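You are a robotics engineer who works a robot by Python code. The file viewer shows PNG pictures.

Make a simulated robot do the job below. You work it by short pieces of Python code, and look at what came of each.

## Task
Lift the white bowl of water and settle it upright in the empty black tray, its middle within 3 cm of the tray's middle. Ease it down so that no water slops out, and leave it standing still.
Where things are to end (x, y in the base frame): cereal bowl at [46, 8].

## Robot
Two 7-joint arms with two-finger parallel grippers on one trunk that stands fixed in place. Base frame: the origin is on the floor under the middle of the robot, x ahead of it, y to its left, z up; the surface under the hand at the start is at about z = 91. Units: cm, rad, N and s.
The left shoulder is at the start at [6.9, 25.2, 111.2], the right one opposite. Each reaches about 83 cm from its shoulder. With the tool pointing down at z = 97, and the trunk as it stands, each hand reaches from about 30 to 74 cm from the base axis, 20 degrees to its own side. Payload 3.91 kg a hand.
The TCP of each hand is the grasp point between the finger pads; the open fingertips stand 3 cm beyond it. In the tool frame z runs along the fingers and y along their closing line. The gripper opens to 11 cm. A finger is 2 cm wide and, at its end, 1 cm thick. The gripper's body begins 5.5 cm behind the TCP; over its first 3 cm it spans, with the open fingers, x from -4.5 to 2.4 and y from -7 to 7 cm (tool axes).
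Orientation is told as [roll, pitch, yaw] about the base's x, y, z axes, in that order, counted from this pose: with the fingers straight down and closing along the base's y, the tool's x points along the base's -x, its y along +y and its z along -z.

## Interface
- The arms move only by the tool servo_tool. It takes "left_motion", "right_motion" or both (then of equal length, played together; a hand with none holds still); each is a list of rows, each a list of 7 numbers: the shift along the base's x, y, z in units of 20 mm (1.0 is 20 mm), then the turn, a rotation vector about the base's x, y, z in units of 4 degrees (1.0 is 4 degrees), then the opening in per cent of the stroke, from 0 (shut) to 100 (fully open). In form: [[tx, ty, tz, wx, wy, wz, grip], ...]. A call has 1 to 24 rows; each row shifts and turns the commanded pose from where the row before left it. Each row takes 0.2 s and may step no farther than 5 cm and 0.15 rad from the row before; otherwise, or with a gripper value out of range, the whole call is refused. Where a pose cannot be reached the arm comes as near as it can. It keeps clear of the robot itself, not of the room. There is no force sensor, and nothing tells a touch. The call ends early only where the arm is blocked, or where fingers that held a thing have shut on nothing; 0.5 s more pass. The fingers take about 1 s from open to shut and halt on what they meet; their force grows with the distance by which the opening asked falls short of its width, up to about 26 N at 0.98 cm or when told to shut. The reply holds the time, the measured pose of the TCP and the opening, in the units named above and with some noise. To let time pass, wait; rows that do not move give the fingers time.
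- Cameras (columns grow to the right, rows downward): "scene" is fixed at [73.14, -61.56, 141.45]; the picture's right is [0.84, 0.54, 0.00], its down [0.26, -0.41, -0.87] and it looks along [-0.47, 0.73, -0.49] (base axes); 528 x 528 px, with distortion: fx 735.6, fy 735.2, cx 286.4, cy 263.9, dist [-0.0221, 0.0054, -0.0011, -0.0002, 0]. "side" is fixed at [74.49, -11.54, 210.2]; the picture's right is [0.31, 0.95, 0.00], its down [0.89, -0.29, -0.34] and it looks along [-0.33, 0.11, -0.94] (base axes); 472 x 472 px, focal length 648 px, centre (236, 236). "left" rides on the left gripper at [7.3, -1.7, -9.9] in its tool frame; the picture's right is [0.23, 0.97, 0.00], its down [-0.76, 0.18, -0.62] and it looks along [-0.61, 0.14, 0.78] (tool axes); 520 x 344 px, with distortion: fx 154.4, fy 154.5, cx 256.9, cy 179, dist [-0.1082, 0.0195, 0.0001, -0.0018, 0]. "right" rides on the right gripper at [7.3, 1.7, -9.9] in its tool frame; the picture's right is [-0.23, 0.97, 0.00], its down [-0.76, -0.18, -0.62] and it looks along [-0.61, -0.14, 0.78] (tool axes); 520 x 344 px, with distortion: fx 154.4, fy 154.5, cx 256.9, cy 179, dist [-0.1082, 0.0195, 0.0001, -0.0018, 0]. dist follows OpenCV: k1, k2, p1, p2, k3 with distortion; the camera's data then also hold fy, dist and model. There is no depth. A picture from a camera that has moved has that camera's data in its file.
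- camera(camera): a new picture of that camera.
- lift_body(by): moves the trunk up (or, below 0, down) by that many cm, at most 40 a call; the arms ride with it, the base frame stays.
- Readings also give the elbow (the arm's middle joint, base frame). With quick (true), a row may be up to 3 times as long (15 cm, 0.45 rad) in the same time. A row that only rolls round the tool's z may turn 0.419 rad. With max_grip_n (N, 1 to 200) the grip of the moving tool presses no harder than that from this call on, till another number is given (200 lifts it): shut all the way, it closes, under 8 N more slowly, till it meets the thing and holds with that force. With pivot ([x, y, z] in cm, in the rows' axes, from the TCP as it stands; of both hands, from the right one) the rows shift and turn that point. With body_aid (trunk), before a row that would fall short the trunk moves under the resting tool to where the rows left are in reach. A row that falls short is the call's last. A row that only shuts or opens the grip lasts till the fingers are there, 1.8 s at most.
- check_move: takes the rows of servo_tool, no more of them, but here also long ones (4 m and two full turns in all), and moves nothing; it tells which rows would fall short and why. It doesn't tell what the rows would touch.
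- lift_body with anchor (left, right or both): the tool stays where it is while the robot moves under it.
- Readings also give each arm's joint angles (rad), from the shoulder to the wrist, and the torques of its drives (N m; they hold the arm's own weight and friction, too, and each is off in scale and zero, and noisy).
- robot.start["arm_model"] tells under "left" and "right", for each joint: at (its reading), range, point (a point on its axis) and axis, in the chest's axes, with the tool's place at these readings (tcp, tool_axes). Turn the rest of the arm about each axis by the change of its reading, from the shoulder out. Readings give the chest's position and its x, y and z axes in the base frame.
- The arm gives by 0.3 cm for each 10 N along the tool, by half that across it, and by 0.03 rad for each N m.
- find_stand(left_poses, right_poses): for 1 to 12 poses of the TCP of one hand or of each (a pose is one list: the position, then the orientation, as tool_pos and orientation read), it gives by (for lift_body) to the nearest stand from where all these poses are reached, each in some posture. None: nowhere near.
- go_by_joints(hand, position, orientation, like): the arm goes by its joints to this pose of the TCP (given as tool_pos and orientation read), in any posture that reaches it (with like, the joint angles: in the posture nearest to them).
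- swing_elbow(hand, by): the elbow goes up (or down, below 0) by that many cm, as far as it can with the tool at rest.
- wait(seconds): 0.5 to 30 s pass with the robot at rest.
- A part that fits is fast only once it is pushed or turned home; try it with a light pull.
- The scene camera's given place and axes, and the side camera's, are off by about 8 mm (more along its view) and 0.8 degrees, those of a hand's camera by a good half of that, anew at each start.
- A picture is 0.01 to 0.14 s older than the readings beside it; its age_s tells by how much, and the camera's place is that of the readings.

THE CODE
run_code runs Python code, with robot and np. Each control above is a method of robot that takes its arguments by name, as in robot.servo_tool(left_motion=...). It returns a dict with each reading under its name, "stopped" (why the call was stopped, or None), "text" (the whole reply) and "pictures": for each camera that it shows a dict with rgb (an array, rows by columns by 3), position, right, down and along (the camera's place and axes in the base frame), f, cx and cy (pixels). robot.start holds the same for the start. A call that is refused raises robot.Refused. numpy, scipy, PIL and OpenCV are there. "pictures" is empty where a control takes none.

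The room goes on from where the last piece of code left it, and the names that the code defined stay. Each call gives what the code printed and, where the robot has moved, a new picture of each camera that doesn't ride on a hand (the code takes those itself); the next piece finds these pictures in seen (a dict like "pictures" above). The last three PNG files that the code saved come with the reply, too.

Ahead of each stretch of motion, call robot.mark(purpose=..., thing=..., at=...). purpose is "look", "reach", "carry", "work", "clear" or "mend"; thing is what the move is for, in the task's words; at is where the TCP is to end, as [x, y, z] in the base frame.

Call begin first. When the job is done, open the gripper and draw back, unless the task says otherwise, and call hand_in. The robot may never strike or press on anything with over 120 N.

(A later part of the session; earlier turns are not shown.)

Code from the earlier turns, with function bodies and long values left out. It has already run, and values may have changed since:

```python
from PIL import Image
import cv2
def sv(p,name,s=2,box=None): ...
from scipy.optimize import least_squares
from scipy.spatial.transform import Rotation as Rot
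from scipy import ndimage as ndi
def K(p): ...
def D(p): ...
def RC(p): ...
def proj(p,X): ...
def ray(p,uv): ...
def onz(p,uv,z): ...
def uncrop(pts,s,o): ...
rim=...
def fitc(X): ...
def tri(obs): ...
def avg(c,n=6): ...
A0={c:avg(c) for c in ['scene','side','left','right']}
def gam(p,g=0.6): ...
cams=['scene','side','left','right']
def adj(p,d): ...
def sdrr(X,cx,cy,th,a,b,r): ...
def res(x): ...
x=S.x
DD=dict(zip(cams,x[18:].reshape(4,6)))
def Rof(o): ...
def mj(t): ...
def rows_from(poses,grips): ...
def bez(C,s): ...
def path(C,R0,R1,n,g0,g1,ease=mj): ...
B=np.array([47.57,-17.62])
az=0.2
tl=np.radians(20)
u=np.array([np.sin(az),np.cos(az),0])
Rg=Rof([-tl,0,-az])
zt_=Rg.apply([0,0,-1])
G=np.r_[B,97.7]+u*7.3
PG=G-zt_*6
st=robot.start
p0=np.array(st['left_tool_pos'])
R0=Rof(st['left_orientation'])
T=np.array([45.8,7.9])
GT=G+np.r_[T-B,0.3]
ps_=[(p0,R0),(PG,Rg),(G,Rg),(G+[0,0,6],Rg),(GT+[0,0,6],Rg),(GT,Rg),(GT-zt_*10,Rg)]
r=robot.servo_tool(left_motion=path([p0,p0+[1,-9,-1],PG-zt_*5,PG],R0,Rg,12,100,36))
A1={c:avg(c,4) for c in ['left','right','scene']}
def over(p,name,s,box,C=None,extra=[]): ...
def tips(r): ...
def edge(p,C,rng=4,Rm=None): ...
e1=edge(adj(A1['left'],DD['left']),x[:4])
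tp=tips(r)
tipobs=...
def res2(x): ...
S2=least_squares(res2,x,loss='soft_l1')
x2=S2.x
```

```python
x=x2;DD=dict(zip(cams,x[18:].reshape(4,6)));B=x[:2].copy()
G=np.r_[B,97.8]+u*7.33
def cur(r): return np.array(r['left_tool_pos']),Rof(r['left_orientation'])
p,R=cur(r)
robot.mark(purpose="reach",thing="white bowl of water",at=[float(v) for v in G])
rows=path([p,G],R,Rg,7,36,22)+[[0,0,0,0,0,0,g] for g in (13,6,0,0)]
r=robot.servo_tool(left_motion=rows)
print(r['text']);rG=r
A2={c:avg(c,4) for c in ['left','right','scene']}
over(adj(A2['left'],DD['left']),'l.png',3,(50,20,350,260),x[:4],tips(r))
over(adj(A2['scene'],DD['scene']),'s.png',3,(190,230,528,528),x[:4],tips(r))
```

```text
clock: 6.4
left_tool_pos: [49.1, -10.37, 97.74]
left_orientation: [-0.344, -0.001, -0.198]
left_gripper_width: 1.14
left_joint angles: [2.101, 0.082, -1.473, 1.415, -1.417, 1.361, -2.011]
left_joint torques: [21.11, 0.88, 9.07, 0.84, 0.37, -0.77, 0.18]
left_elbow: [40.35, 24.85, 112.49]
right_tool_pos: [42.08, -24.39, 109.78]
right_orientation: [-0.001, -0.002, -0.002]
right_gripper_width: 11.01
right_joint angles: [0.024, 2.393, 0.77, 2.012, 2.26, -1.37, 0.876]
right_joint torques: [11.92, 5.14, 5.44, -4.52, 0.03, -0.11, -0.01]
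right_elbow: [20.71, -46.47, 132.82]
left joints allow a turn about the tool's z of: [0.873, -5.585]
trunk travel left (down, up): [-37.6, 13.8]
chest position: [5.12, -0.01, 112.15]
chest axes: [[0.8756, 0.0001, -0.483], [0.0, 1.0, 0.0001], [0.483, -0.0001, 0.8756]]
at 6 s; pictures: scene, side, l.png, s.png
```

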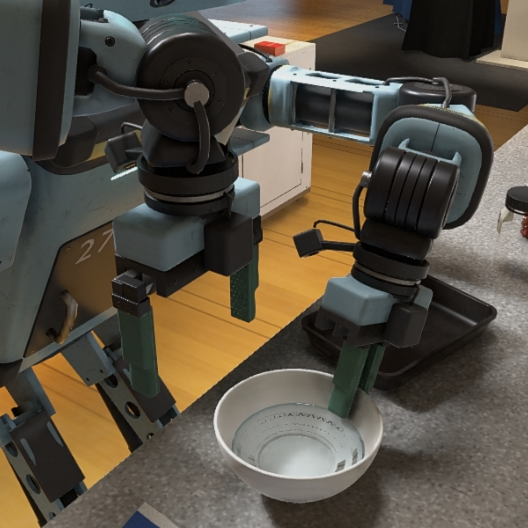

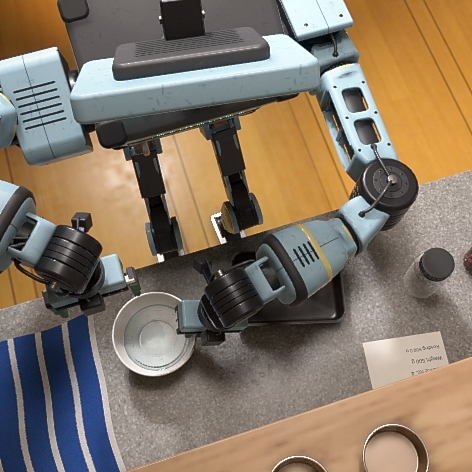

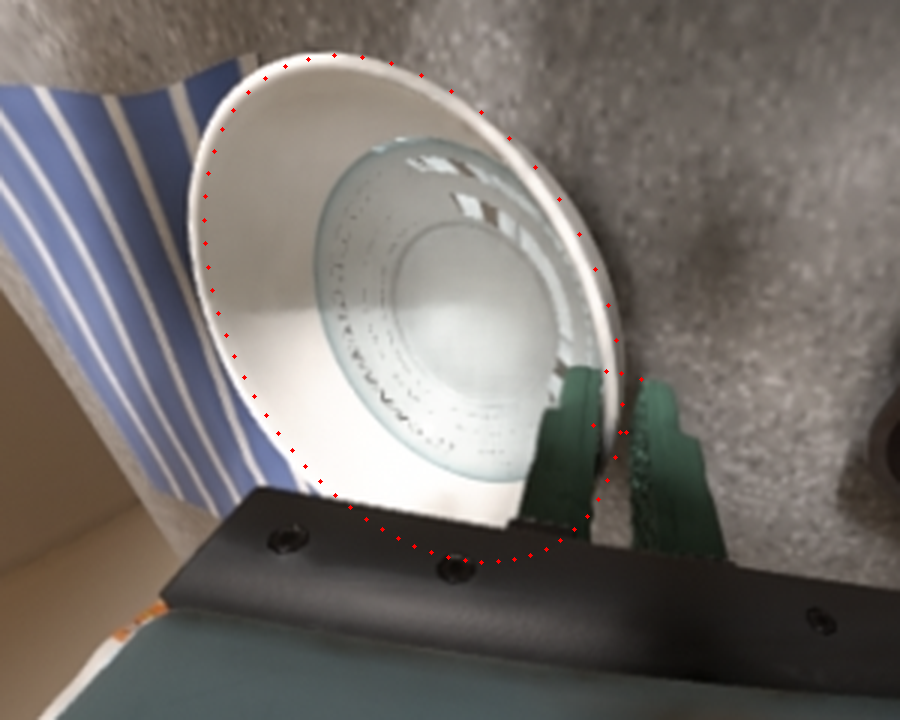

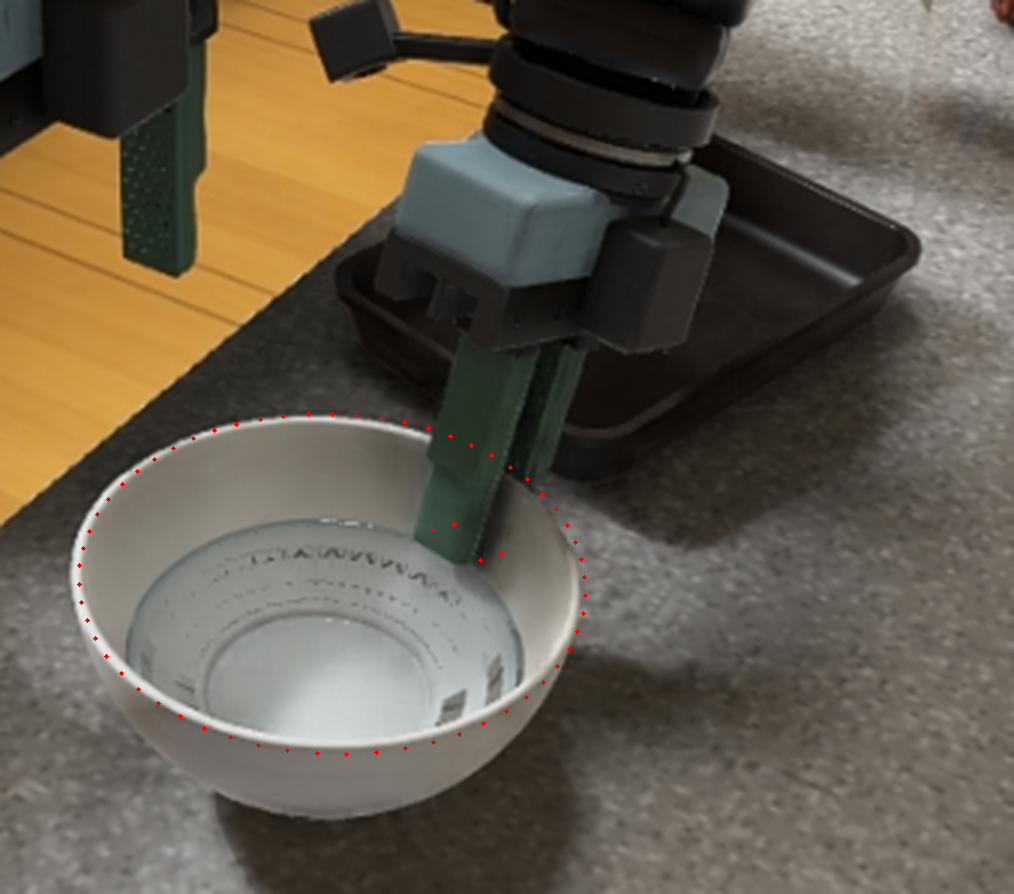

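```python
def fitpose(As,c0,rv0=(0,0),rngs=(7,4,2.5),verbose=True):
    y=np.r_[c0,rv0]
    for rg in rngs:
        Rm=Rot.from_rotvec([y[3],y[4],0])
        ps={c:adj(As[c],DD[c]) for c in As}
        E={c:edge(ps[c],np.r_[y[:3],x[3]],rg,Rm) for c in As}
        def f(y):
            n=Rot.from_rotvec([y[3],y[4],0]).apply([0,0,1]);o=[]
            for c in E:
                if len(E[c])<5: continue
                d=ray(ps[c],E[c]);o_=ps[c]['position'];X=o_+d*(((y[:3]-o_)@n)/(d@n))[:,None]
                o+=list((np.linalg.norm(X-y[:3],axis=1)-x[3])/.06)
            return np.array(o)
        s=least_squares(f,y,loss='cauchy');y=s.x
    if verbose: print({c:len(E[c]) for c in E},'centre',y[:3],'tilt deg',np.degrees(y[3:]),'mad',np.median(abs(s.fun)))
    return y
A2['side']=avg('side',4)
y0=fitpose({c:A1[c] for c in A1},x[:3])
y2=fitpose(A2,x[:3]+[0,-.2,.1])
q=robot.camera(camera='left');print(q['clock'],q['left_gripper_width'],q['left_joint torques'],q['left_tool_pos'],q['left_orientation'])
sv(gam(A2['left']),'l.png',10,(215,120,305,215))
sv(gam(A2['right']),'r.png',6,(250,80,420,210))
```

```text
{'left': 55, 'right': 63, 'scene': 62} centre [ 47.625 -17.711  97.855] tilt deg [-0.105 -0.377] mad 0.3629589865949227
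{'left': 47, 'right': 60, 'scene': 58, 'side': 56} centre [ 47.565 -17.93   98.022] tilt deg [-1.461 -0.316] mad 0.4126149015061328
Traceback (most recent call last):
  File "code10", line 21, in <module>
    q=robot.camera(camera='left');print(q['clock'],q['left_gripper_width'],q['left_joint torques'],q['left_tool_pos'],q['left_orientation'])
                                        ~^^^^^^^^^
KeyError: 'clock'
at 6 s; pictures: none, as the robot has not moved
```

```python
print(q['text'])
sv(gam(A2['left']),'l.png',10,(215,120,305,215))
sv(gam(A2['right']),'r.png',6,(250,80,420,210))
```

```text
taken
at 6 s; pictures: l.png, r.png
```

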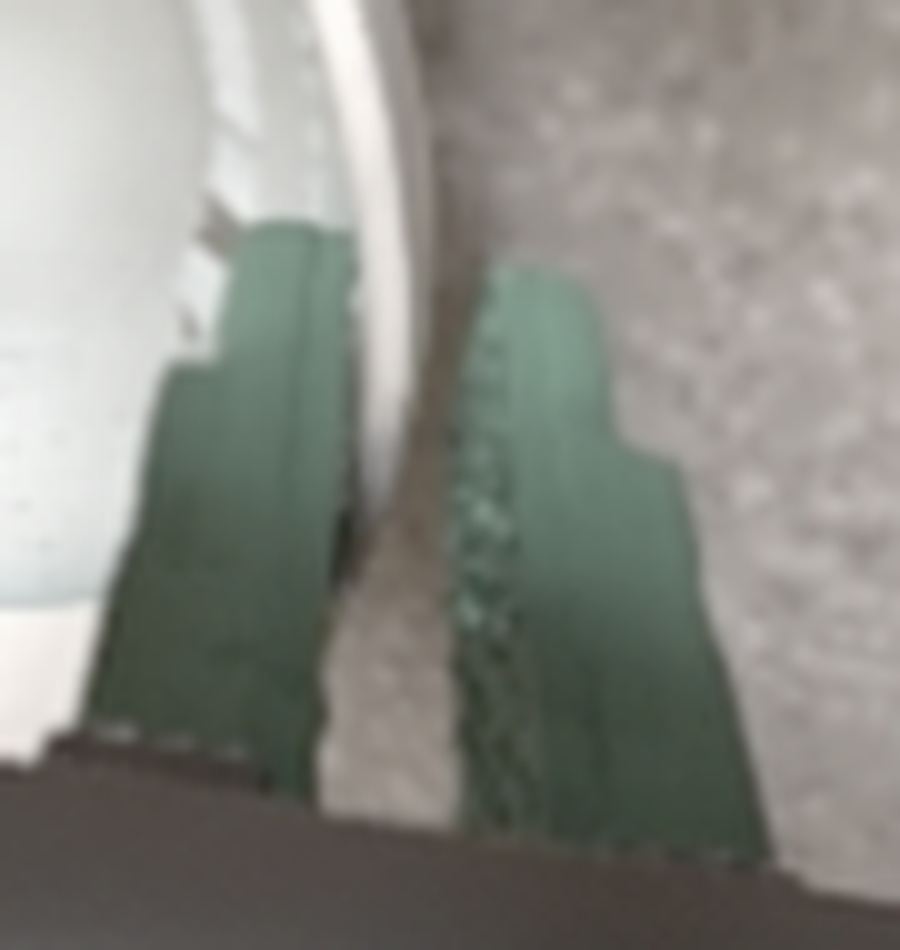

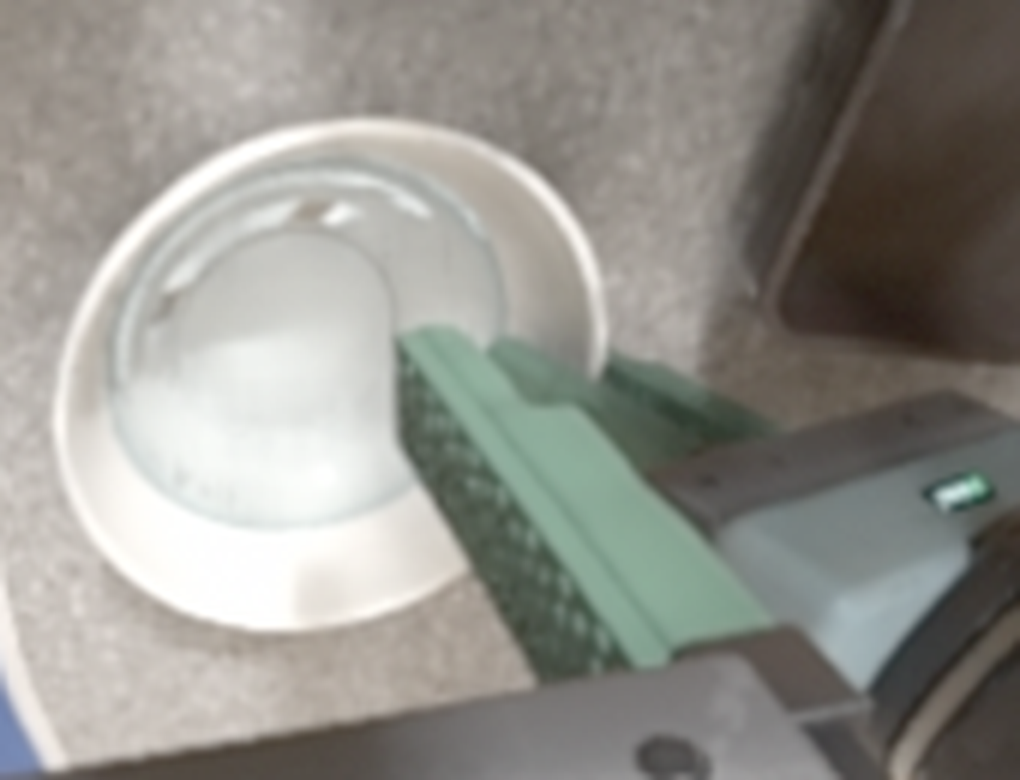

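```python
T=np.array([45.8,7.9])
GT=np.array(rG['left_tool_pos'])+np.r_[T-y2[:2],0.3]
robot.mark(purpose="carry",thing="white bowl of water",at=[float(v) for v in GT])
I=Rot.identity()
r=robot.servo_tool(left_motion=path([[0,0,0],[0,0,2.0]],I,I,7,0,0))
print(r['text'])
A3={c:avg(c,3) for c in cams}
y3=fitpose(A3,y2[:3]+[0,0,1.6])
sv(A3['left'],'l.png',3,(50,20,350,260));sv(A3['scene'],'s.png',3,(190,230,528,528))
```

```text
clock: 8.3
left_tool_pos: [49.12, -10.64, 99.84]
left_orientation: [-0.356, 0.0, -0.196]
left_gripper_width: 1.14
left_joint angles: [2.128, 0.08, -1.443, 1.405, -1.391, 1.384, -2.011]
left_joint torques: [21.19, 1.1, 9.15, 1.22, 0.39, -0.87, 0.13]
left_elbow: [40.26, 24.85, 113.39]
right_tool_pos: [42.07, -24.4, 109.77]
right_orientation: [-0.001, -0.002, -0.002]
right_gripper_width: 11.01
right_joint angles: [0.023, 2.393, 0.77, 2.012, 2.26, -1.37, 0.876]
right_joint torques: [12.04, 4.82, 5.41, -4.43, 0.01, -0.09, 0.01]
right_elbow: [20.71, -46.47, 132.82]
left joints allow a turn about the tool's z of: [0.873, -5.585]
trunk travel left (down, up): [-37.6, 13.8]
chest position: [5.11, -0.02, 112.15]
chest axes: [[0.8757, 0.0001, -0.4829], [0.0, 1.0, 0.0002], [0.4829, -0.0002, 0.8757]]
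{'scene': 56, 'side': 54, 'left': 46, 'right': 57} centre [ 47.556 -18.054 100.345] tilt deg [-2.005  0.045] mad 0.39297663619910495
at 8 s; pictures: scene, side, l.png, s.png
```

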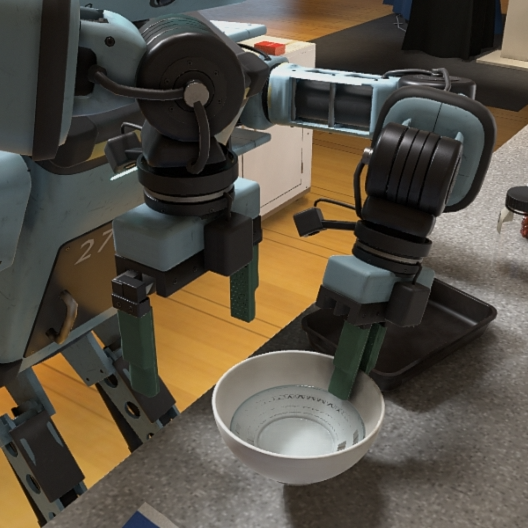

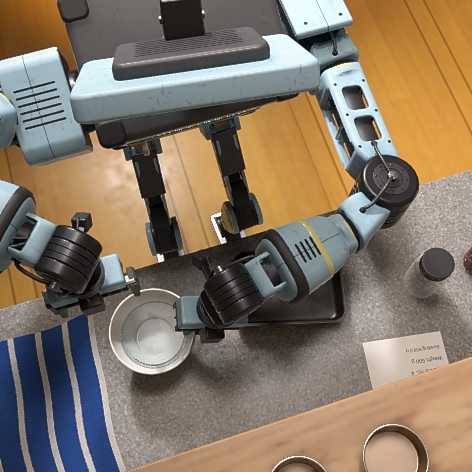

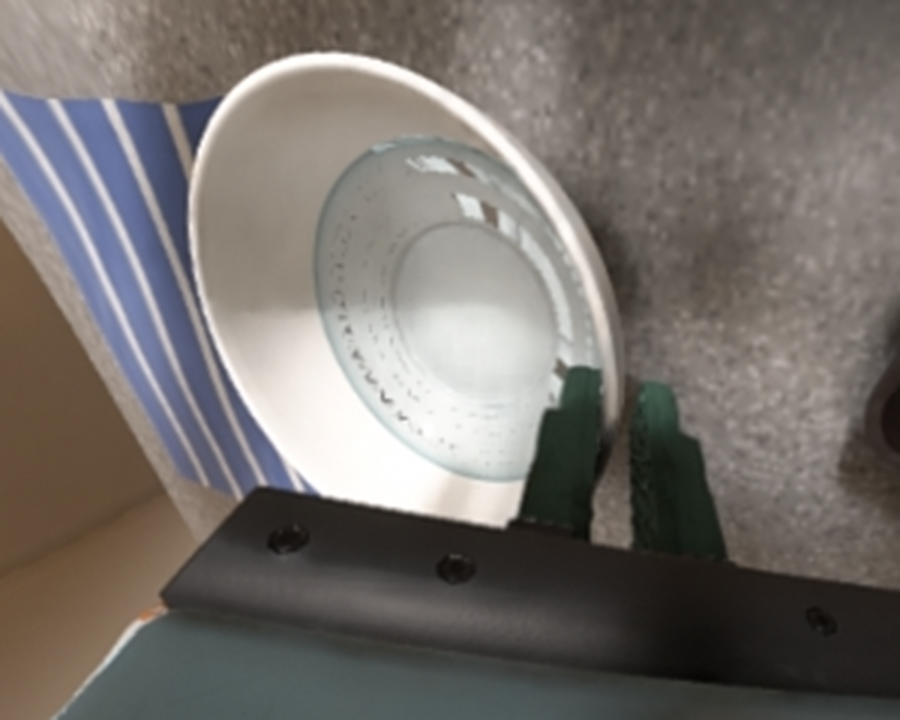

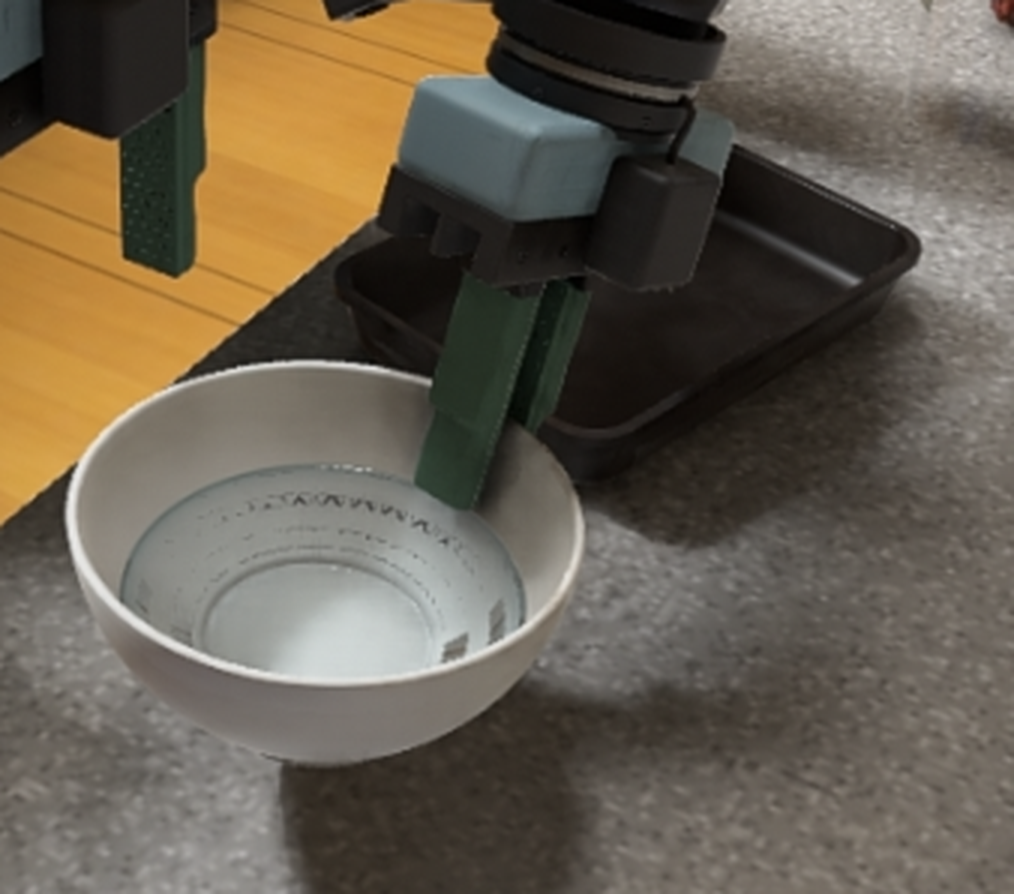

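```python
p,R=cur(r);dR=Rot.from_rotvec([np.radians(1.9),0,0])
off=dR.apply(y3[:3]-p);pe=np.r_[T,x[2]+2.0]-off
C=[p,p+[0,2,4.5],p+[-.8,13,3.5],pe+[0,0,6.5],pe]
# arc-length parametrised
ss=np.linspace(0,1,400);Q=np.array([bez(C,s) for s in ss]);L=np.r_[0,np.cumsum(np.linalg.norm(np.diff(Q,axis=0),axis=1))];L/=L[-1]
t=np.linspace(0,1,25);k=.5-.5*np.cos(np.pi*t)
W=[bez(C,np.interp(a,L,ss)) for a in k]
prof=np.array([(0,0),(2,0),(4,0),(4.9,1),(5.8,2),(6.6,3),(7.2,4),(8,6.8)])
cl=[]
for w in W:
    c=w+off;d=abs(sdrr(c[None],*x[6:12])[0]+.25);zb=c[2]-6.85
    cl.append(min(np.hypot(max(d-a,0),zb+h-x[12]) for a,h in prof))
print(pe,np.round(cl,1),max(w[2] for w in W))
assert min(cl)>1.4
rows=rows_from([(w,Rot.from_rotvec(dR.as_rotvec()*a)*R) for w,a in zip(W,k)],[0]*24)
r=robot.servo_tool(left_motion=rows)
print(r['text'])
A4={c:avg(c,3) for c in cams}
y4=fitpose({c:A4[c] for c in ['scene','side','left']},np.r_[T,x[2]+2])
sv(gam(A4['left'],.7),'l.png',3,(50,20,380,260));sv(gam(A4['scene'],.7),'s.png',4,(280,170,528,410))
```

```text
[47.364 15.326 99.586] [8.2 8.2 8.1 8.  7.8 7.2 6.6 5.8 4.9 3.9 3.  2.9 3.  3.  3.  2.9 3.  3.  3.  2.9 2.5 2.2 1.7 1.5 1.4] 103.87628746876796
clock: 14.0
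left_tool_pos: [47.31, 15.52, 99.61]
left_orientation: [-0.327, 0.003, -0.194]
left_gripper_width: 1.14
left_joint angles: [2.066, 0.799, -1.368, 1.894, -1.309, 1.501, -2.222]
left_joint torques: [17.93, 1.51, 8.78, 0.8, 0.46, -0.71, 0.2]
left_elbow: [32.39, 47.06, 111.63]
right_tool_pos: [42.07, -24.37, 109.77]
right_orientation: [-0.001, -0.002, -0.002]
right_gripper_width: 11.01
right_joint angles: [0.023, 2.393, 0.77, 2.012, 2.26, -1.37, 0.876]
right_joint torques: [12.09, 5.04, 5.43, -4.55, -0.02, -0.12, 0.01]
right_elbow: [20.71, -46.47, 132.82]
left joints allow a turn about the tool's z of: [0.698, -5.76]
trunk travel left (down, up): [-37.6, 13.8]
chest position: [5.12, 0.01, 112.15]
chest axes: [[0.8756, 0.0, -0.483], [0.0, 1.0, -0.0001], [0.483, 0.0, 0.8756]]
{'scene': 49, 'side': 51, 'left': 45} centre [45.903  7.987 99.746] tilt deg [-0.552  0.372] mad 0.32634309887638047
at 14 s; pictures: scene, side, l.png, s.png
```

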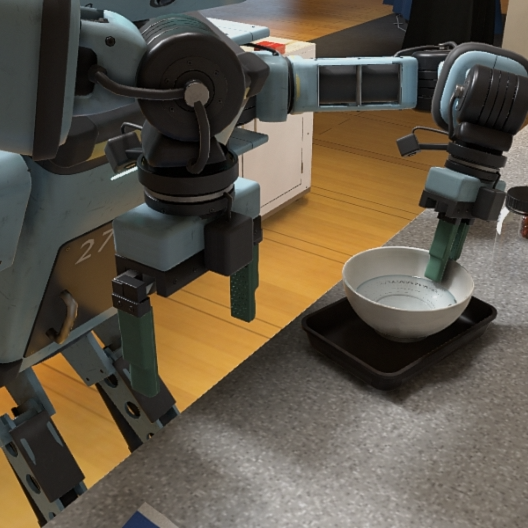

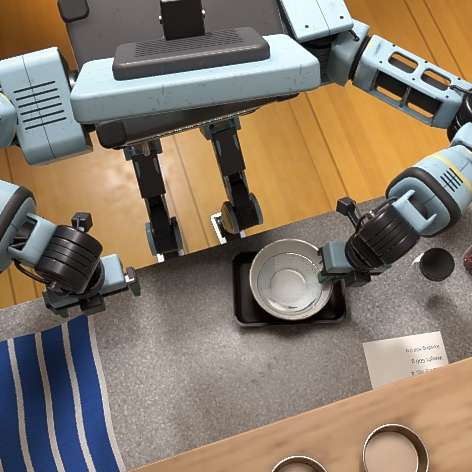

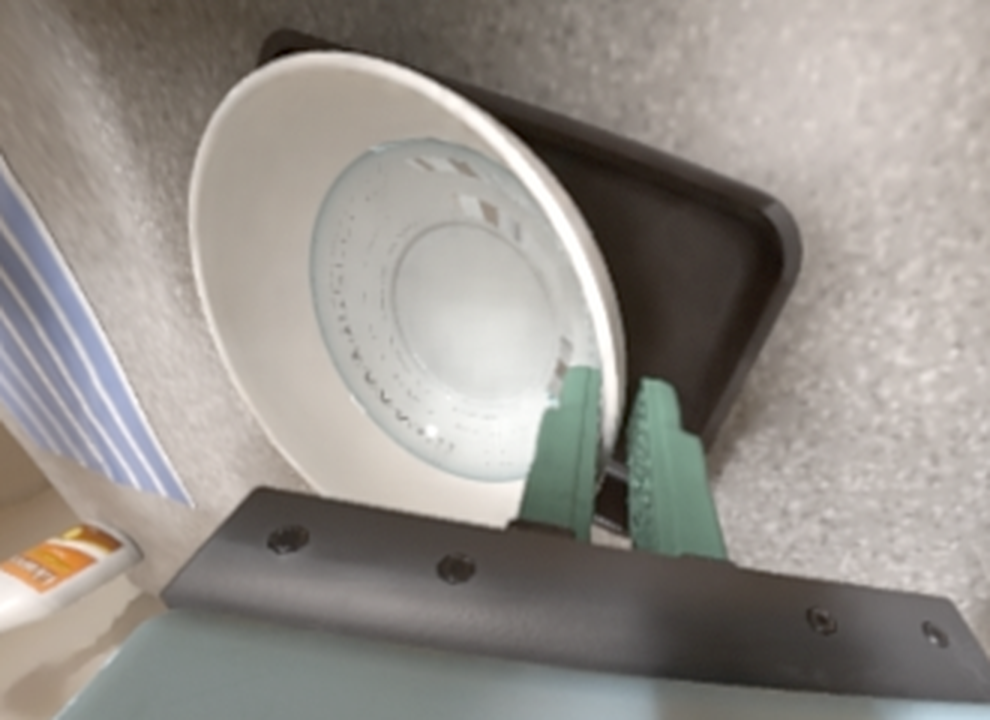

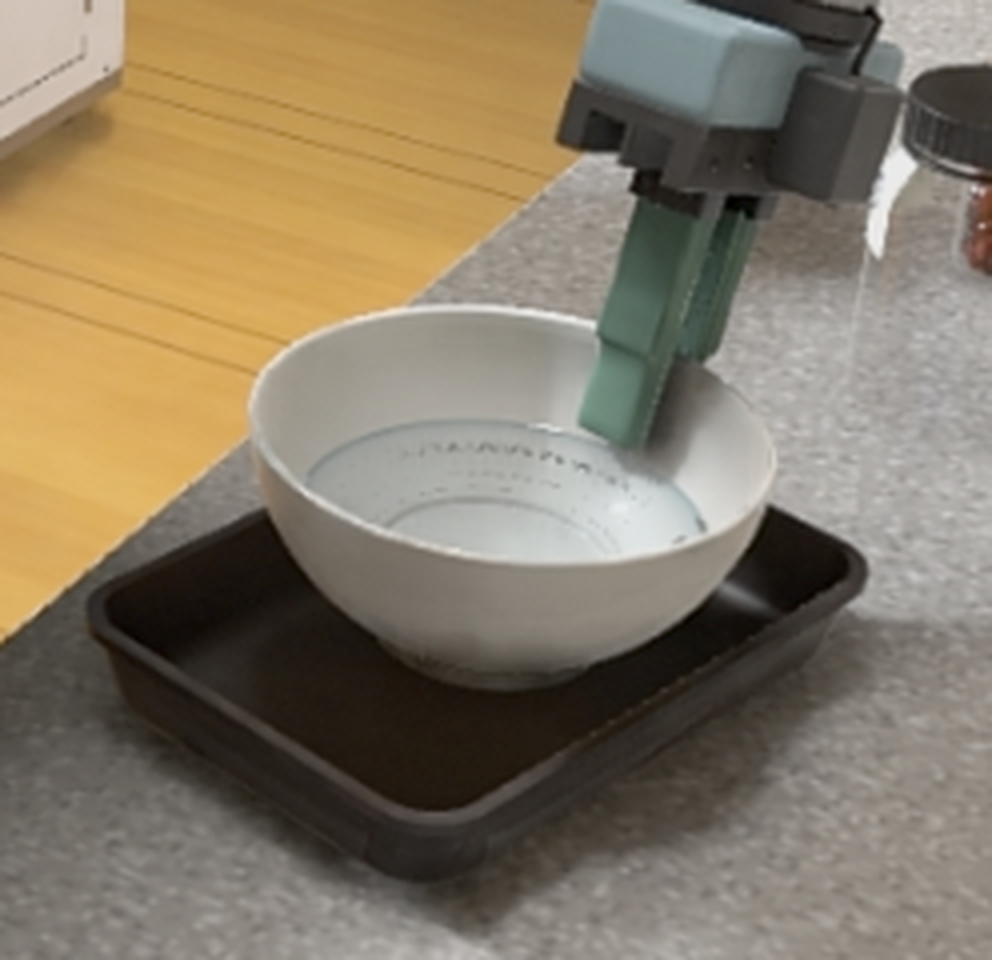

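```python
r4=r
r=robot.servo_tool(left_motion=path([[0,0,0],[0,-.05,-1.85]],I,Rot.from_rotvec([.004,0,0]),10,0,0))
print(r['text'])
A5={c:avg(c,3) for c in ['scene','side','left']}
y5=fitpose(A5,y4[:3]-[0,0,1.7])
sv(gam(A5['left'],.7),'l.png',3,(50,20,380,260));sv(gam(A5['scene'],.7),'s.png',4,(280,170,528,410))
```

```text
clock: 16.1
left_tool_pos: [47.42, 15.43, 98.04]
left_orientation: [-0.328, 0.003, -0.195]
left_gripper_width: 1.14
left_joint angles: [2.056, 0.806, -1.398, 1.902, -1.326, 1.466, -2.232]
left_joint torques: [14.32, 0.82, 6.53, 1.0, 0.09, -0.39, 0.15]
left_elbow: [31.94, 47.08, 111.1]
right_tool_pos: [42.02, -24.37, 109.78]
right_orientation: [-0.001, -0.002, -0.002]
right_gripper_width: 11.01
right_joint angles: [0.024, 2.393, 0.77, 2.012, 2.262, -1.37, 0.876]
right_joint torques: [11.43, 5.07, 5.32, -4.4, 0.02, -0.1, 0.01]
right_elbow: [20.63, -46.18, 132.82]
left joints allow a turn about the tool's z of: [0.698, -5.585]
trunk travel left (down, up): [-37.6, 13.8]
chest position: [5.11, 0.05, 112.21]
chest axes: [[0.8755, 0.0, -0.4832], [0.0, 1.0, 0.0], [0.4832, 0.0, 0.8755]]
{'scene': 51, 'side': 52, 'left': 46} centre [45.873  7.992 98.242] tilt deg [-0.973  0.438] mad 0.3691906910606354
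at 16 s; pictures: scene, side, l.png, s.png
```

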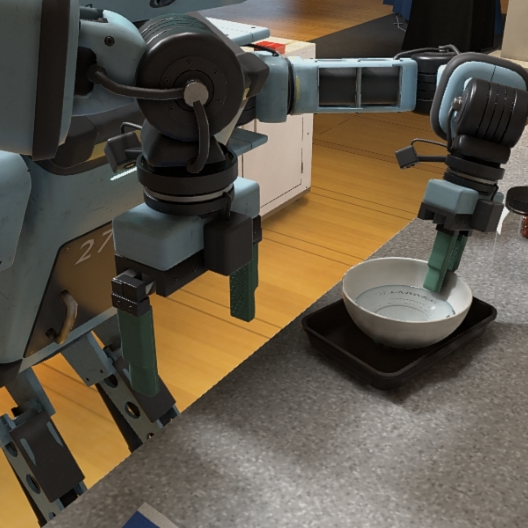

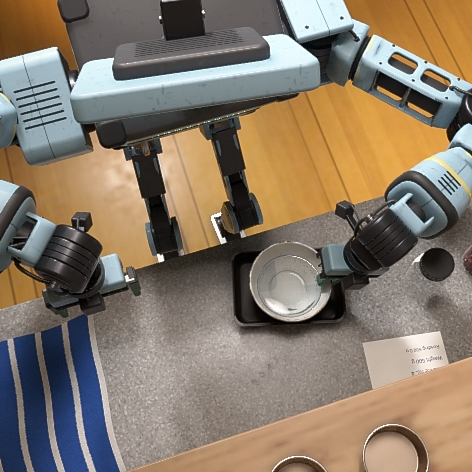

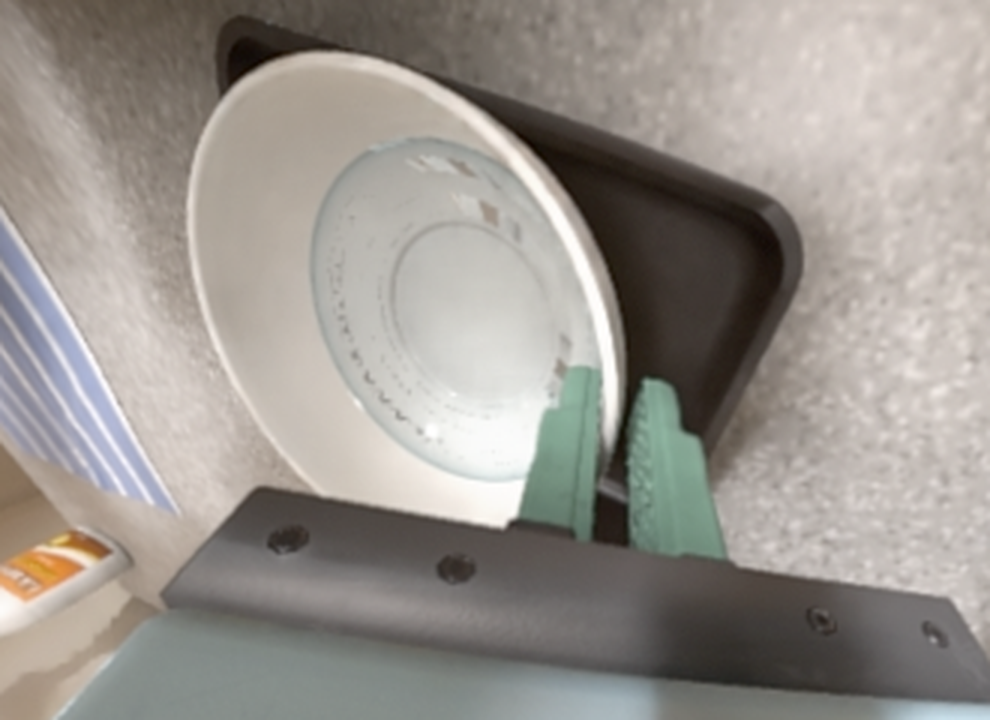

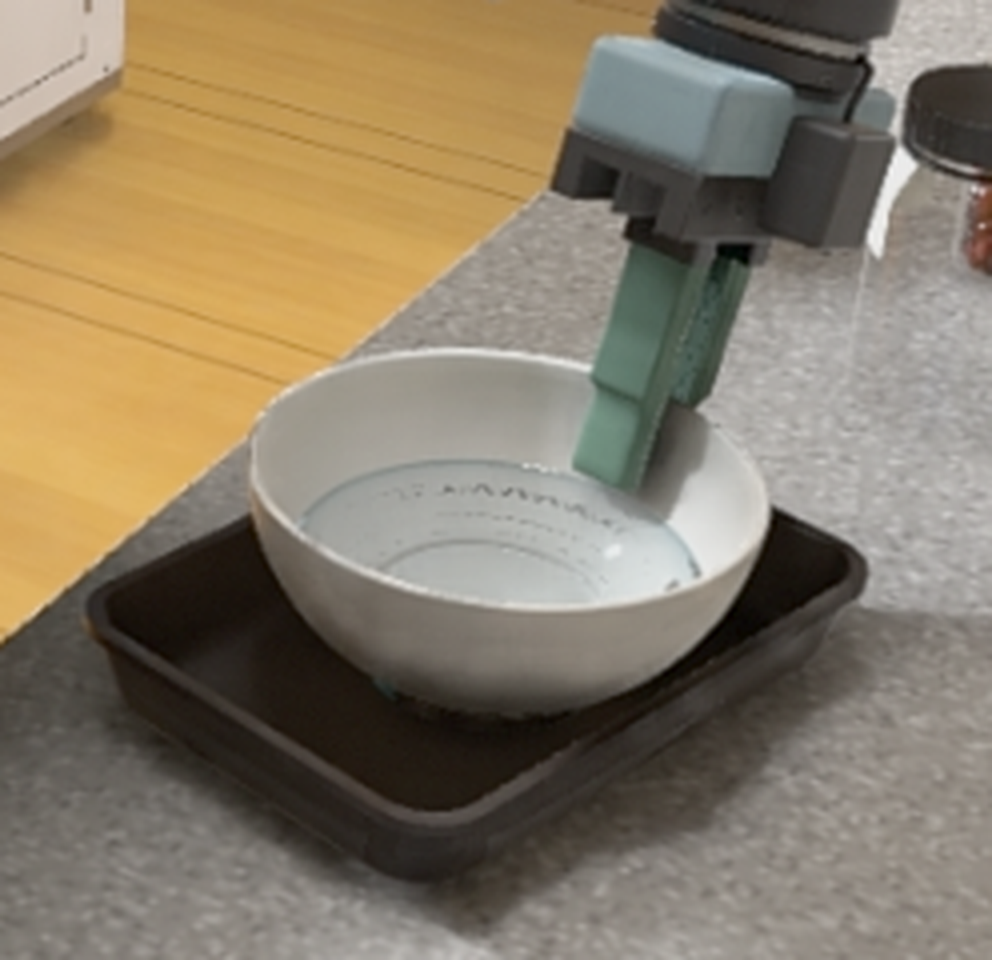

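```python
p,R=cur(r);zb=R.apply([0,0,1]);pe=p+zb*7+[0,0,6.5]
robot.mark(purpose="clear",thing="white bowl of water",at=[float(v) for v in pe])
rows=[[0,0,0,0,0,0,g] for g in (12,18,24,30)]
up=path([p,p+zb*7,pe],R,R,11,30,30)
for row,g in zip(up[6:],(42,58,76,92,100)): row[6]=g
r=robot.servo_tool(left_motion=rows+up)
print(r['text'])
A6={c:avg(c,3) for c in ['scene','side','left']}
y6=fitpose(A6,y5[:3])
A7={c:avg(c,3) for c in ['scene','side','left']}
y7=fitpose(A7,y6[:3])
a=np.linspace(0,2*np.pi,40)
ex=list(np.c_[y6[0]+x[5]*np.cos(a),y6[1]+x[5]*np.sin(a),np.full(40,y6[2]-x[2]+x[4])])
ua=np.array([np.sin(x[8]),np.cos(x[8])]);va=np.array([ua[1],-ua[0]])
for s in(-1,1):
    for k in np.linspace(-.7,.7,6):
        ex+=[np.r_[x[6:8]+s*x[9]*ua+k*x[10]*va,x[12]],np.r_[x[6:8]+k*x[9]*ua+s*x[10]*va,x[12]]]
over(adj(A6['left'],DD['left']),'l.png',4,(100,20,360,220),np.r_[y6[:3],x[3]],ex)
over(adj(gam(A6['scene'],.7),DD['scene']),'s.png',4,(280,170,528,410),np.r_[y6[:3],x[3]],ex)
sv(gam(A6['side'],.7),'sd.png',4,(100,215,380,395))
```

```text
clock: 20.7
left_tool_pos: [47.86, 17.7, 110.72]
left_orientation: [-0.32, 0.007, -0.193]
left_gripper_width: 10.98
left_joint angles: [2.262, 0.775, -1.286, 1.749, -1.136, 1.709, -2.241]
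left_joint torques: [15.91, -0.41, 6.69, 0.12, 0.08, -0.24, 0.14]
left_elbow: [31.92, 46.45, 116.5]
right_tool_pos: [42.05, -24.37, 109.78]
right_orientation: [-0.001, -0.002, -0.002]
right_gripper_width: 11.01
right_joint angles: [0.026, 2.393, 0.771, 2.012, 2.262, -1.372, 0.876]
right_joint torques: [12.17, 4.76, 5.43, -4.58, -0.01, -0.13, 0.01]
right_elbow: [20.63, -46.18, 132.82]
left joints allow a turn about the tool's z of: [0.698, -5.585]
trunk travel left (down, up): [-37.6, 13.8]
chest position: [5.14, 0.04, 112.18]
chest axes: [[0.8752, 0.0, -0.4837], [0.0, 1.0, 0.0], [0.4837, 0.0, 0.8752]]
{'scene': 57, 'side': 48, 'left': 66} centre [45.795  7.868 98.19 ] tilt deg [-0.288  0.285] mad 0.6961549030421418
{'scene': 57, 'side': 47, 'left': 63} centre [45.795  7.867 98.19 ] tilt deg [-0.279  0.298] mad 0.677110357962422
at 21 s; pictures: scene, side, l.png, s.png, sd.png
```

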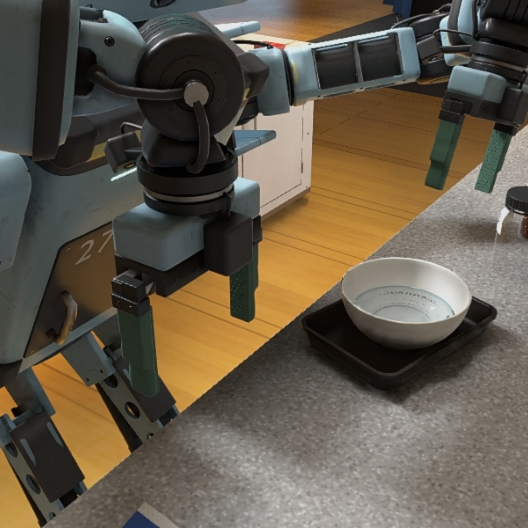

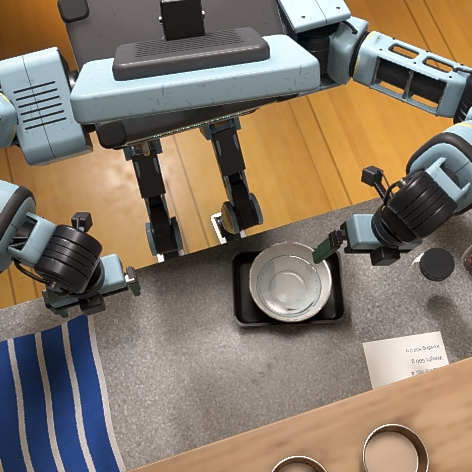

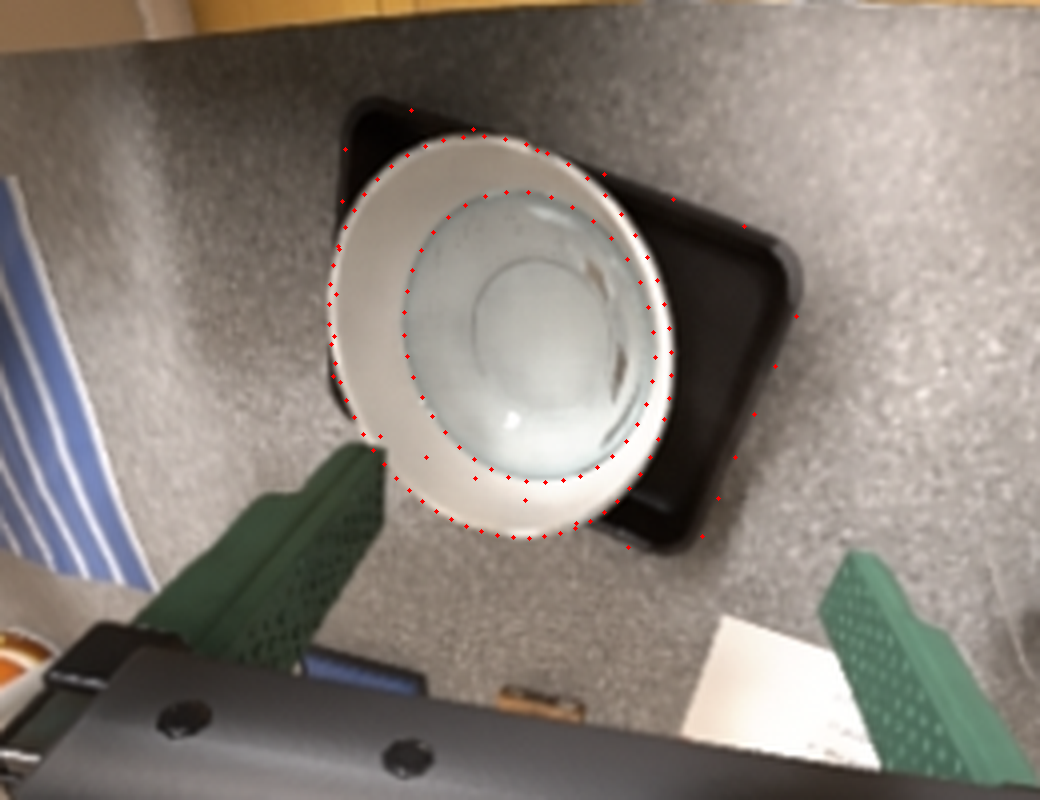

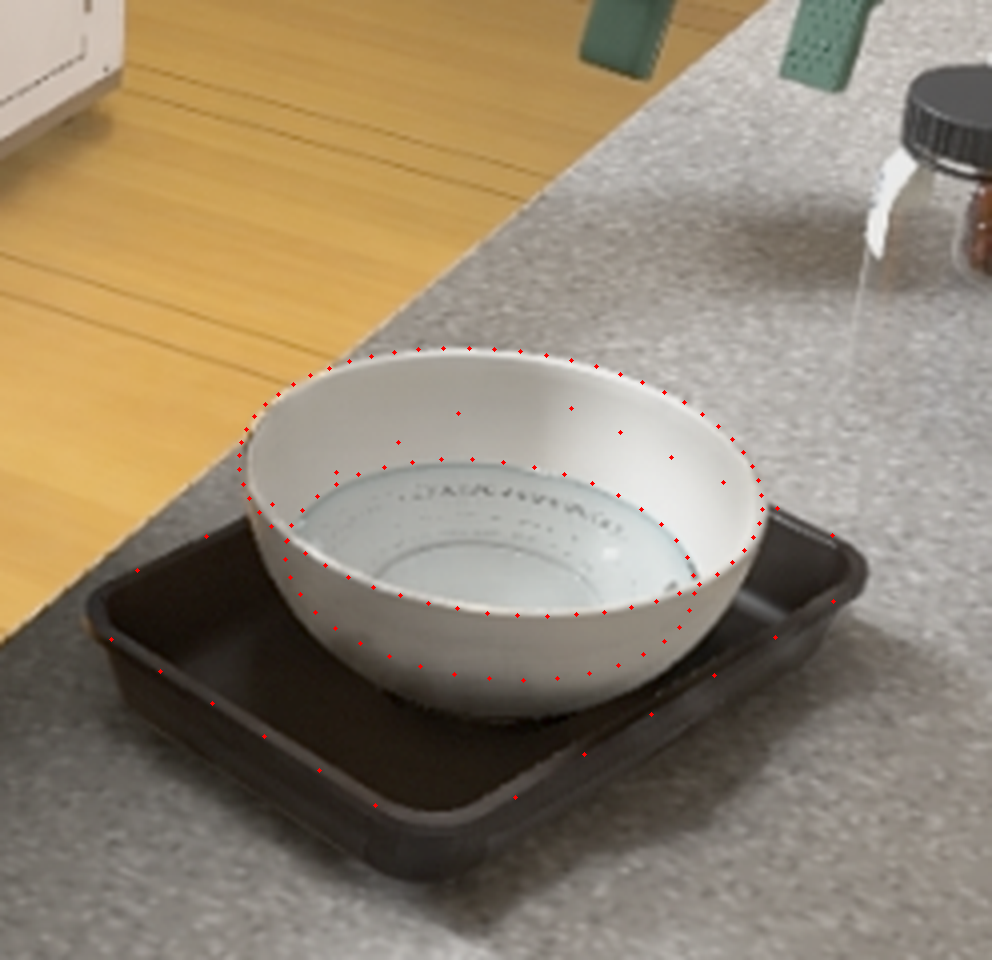

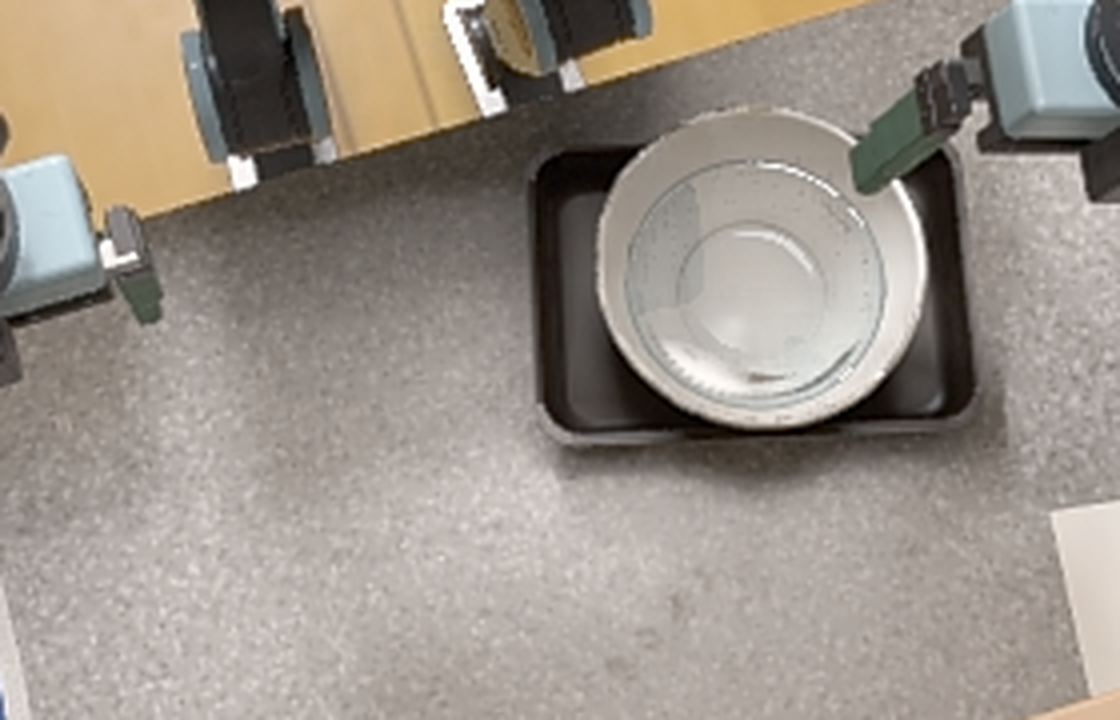

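Request:
hand_in()

```text
Handed in.
```

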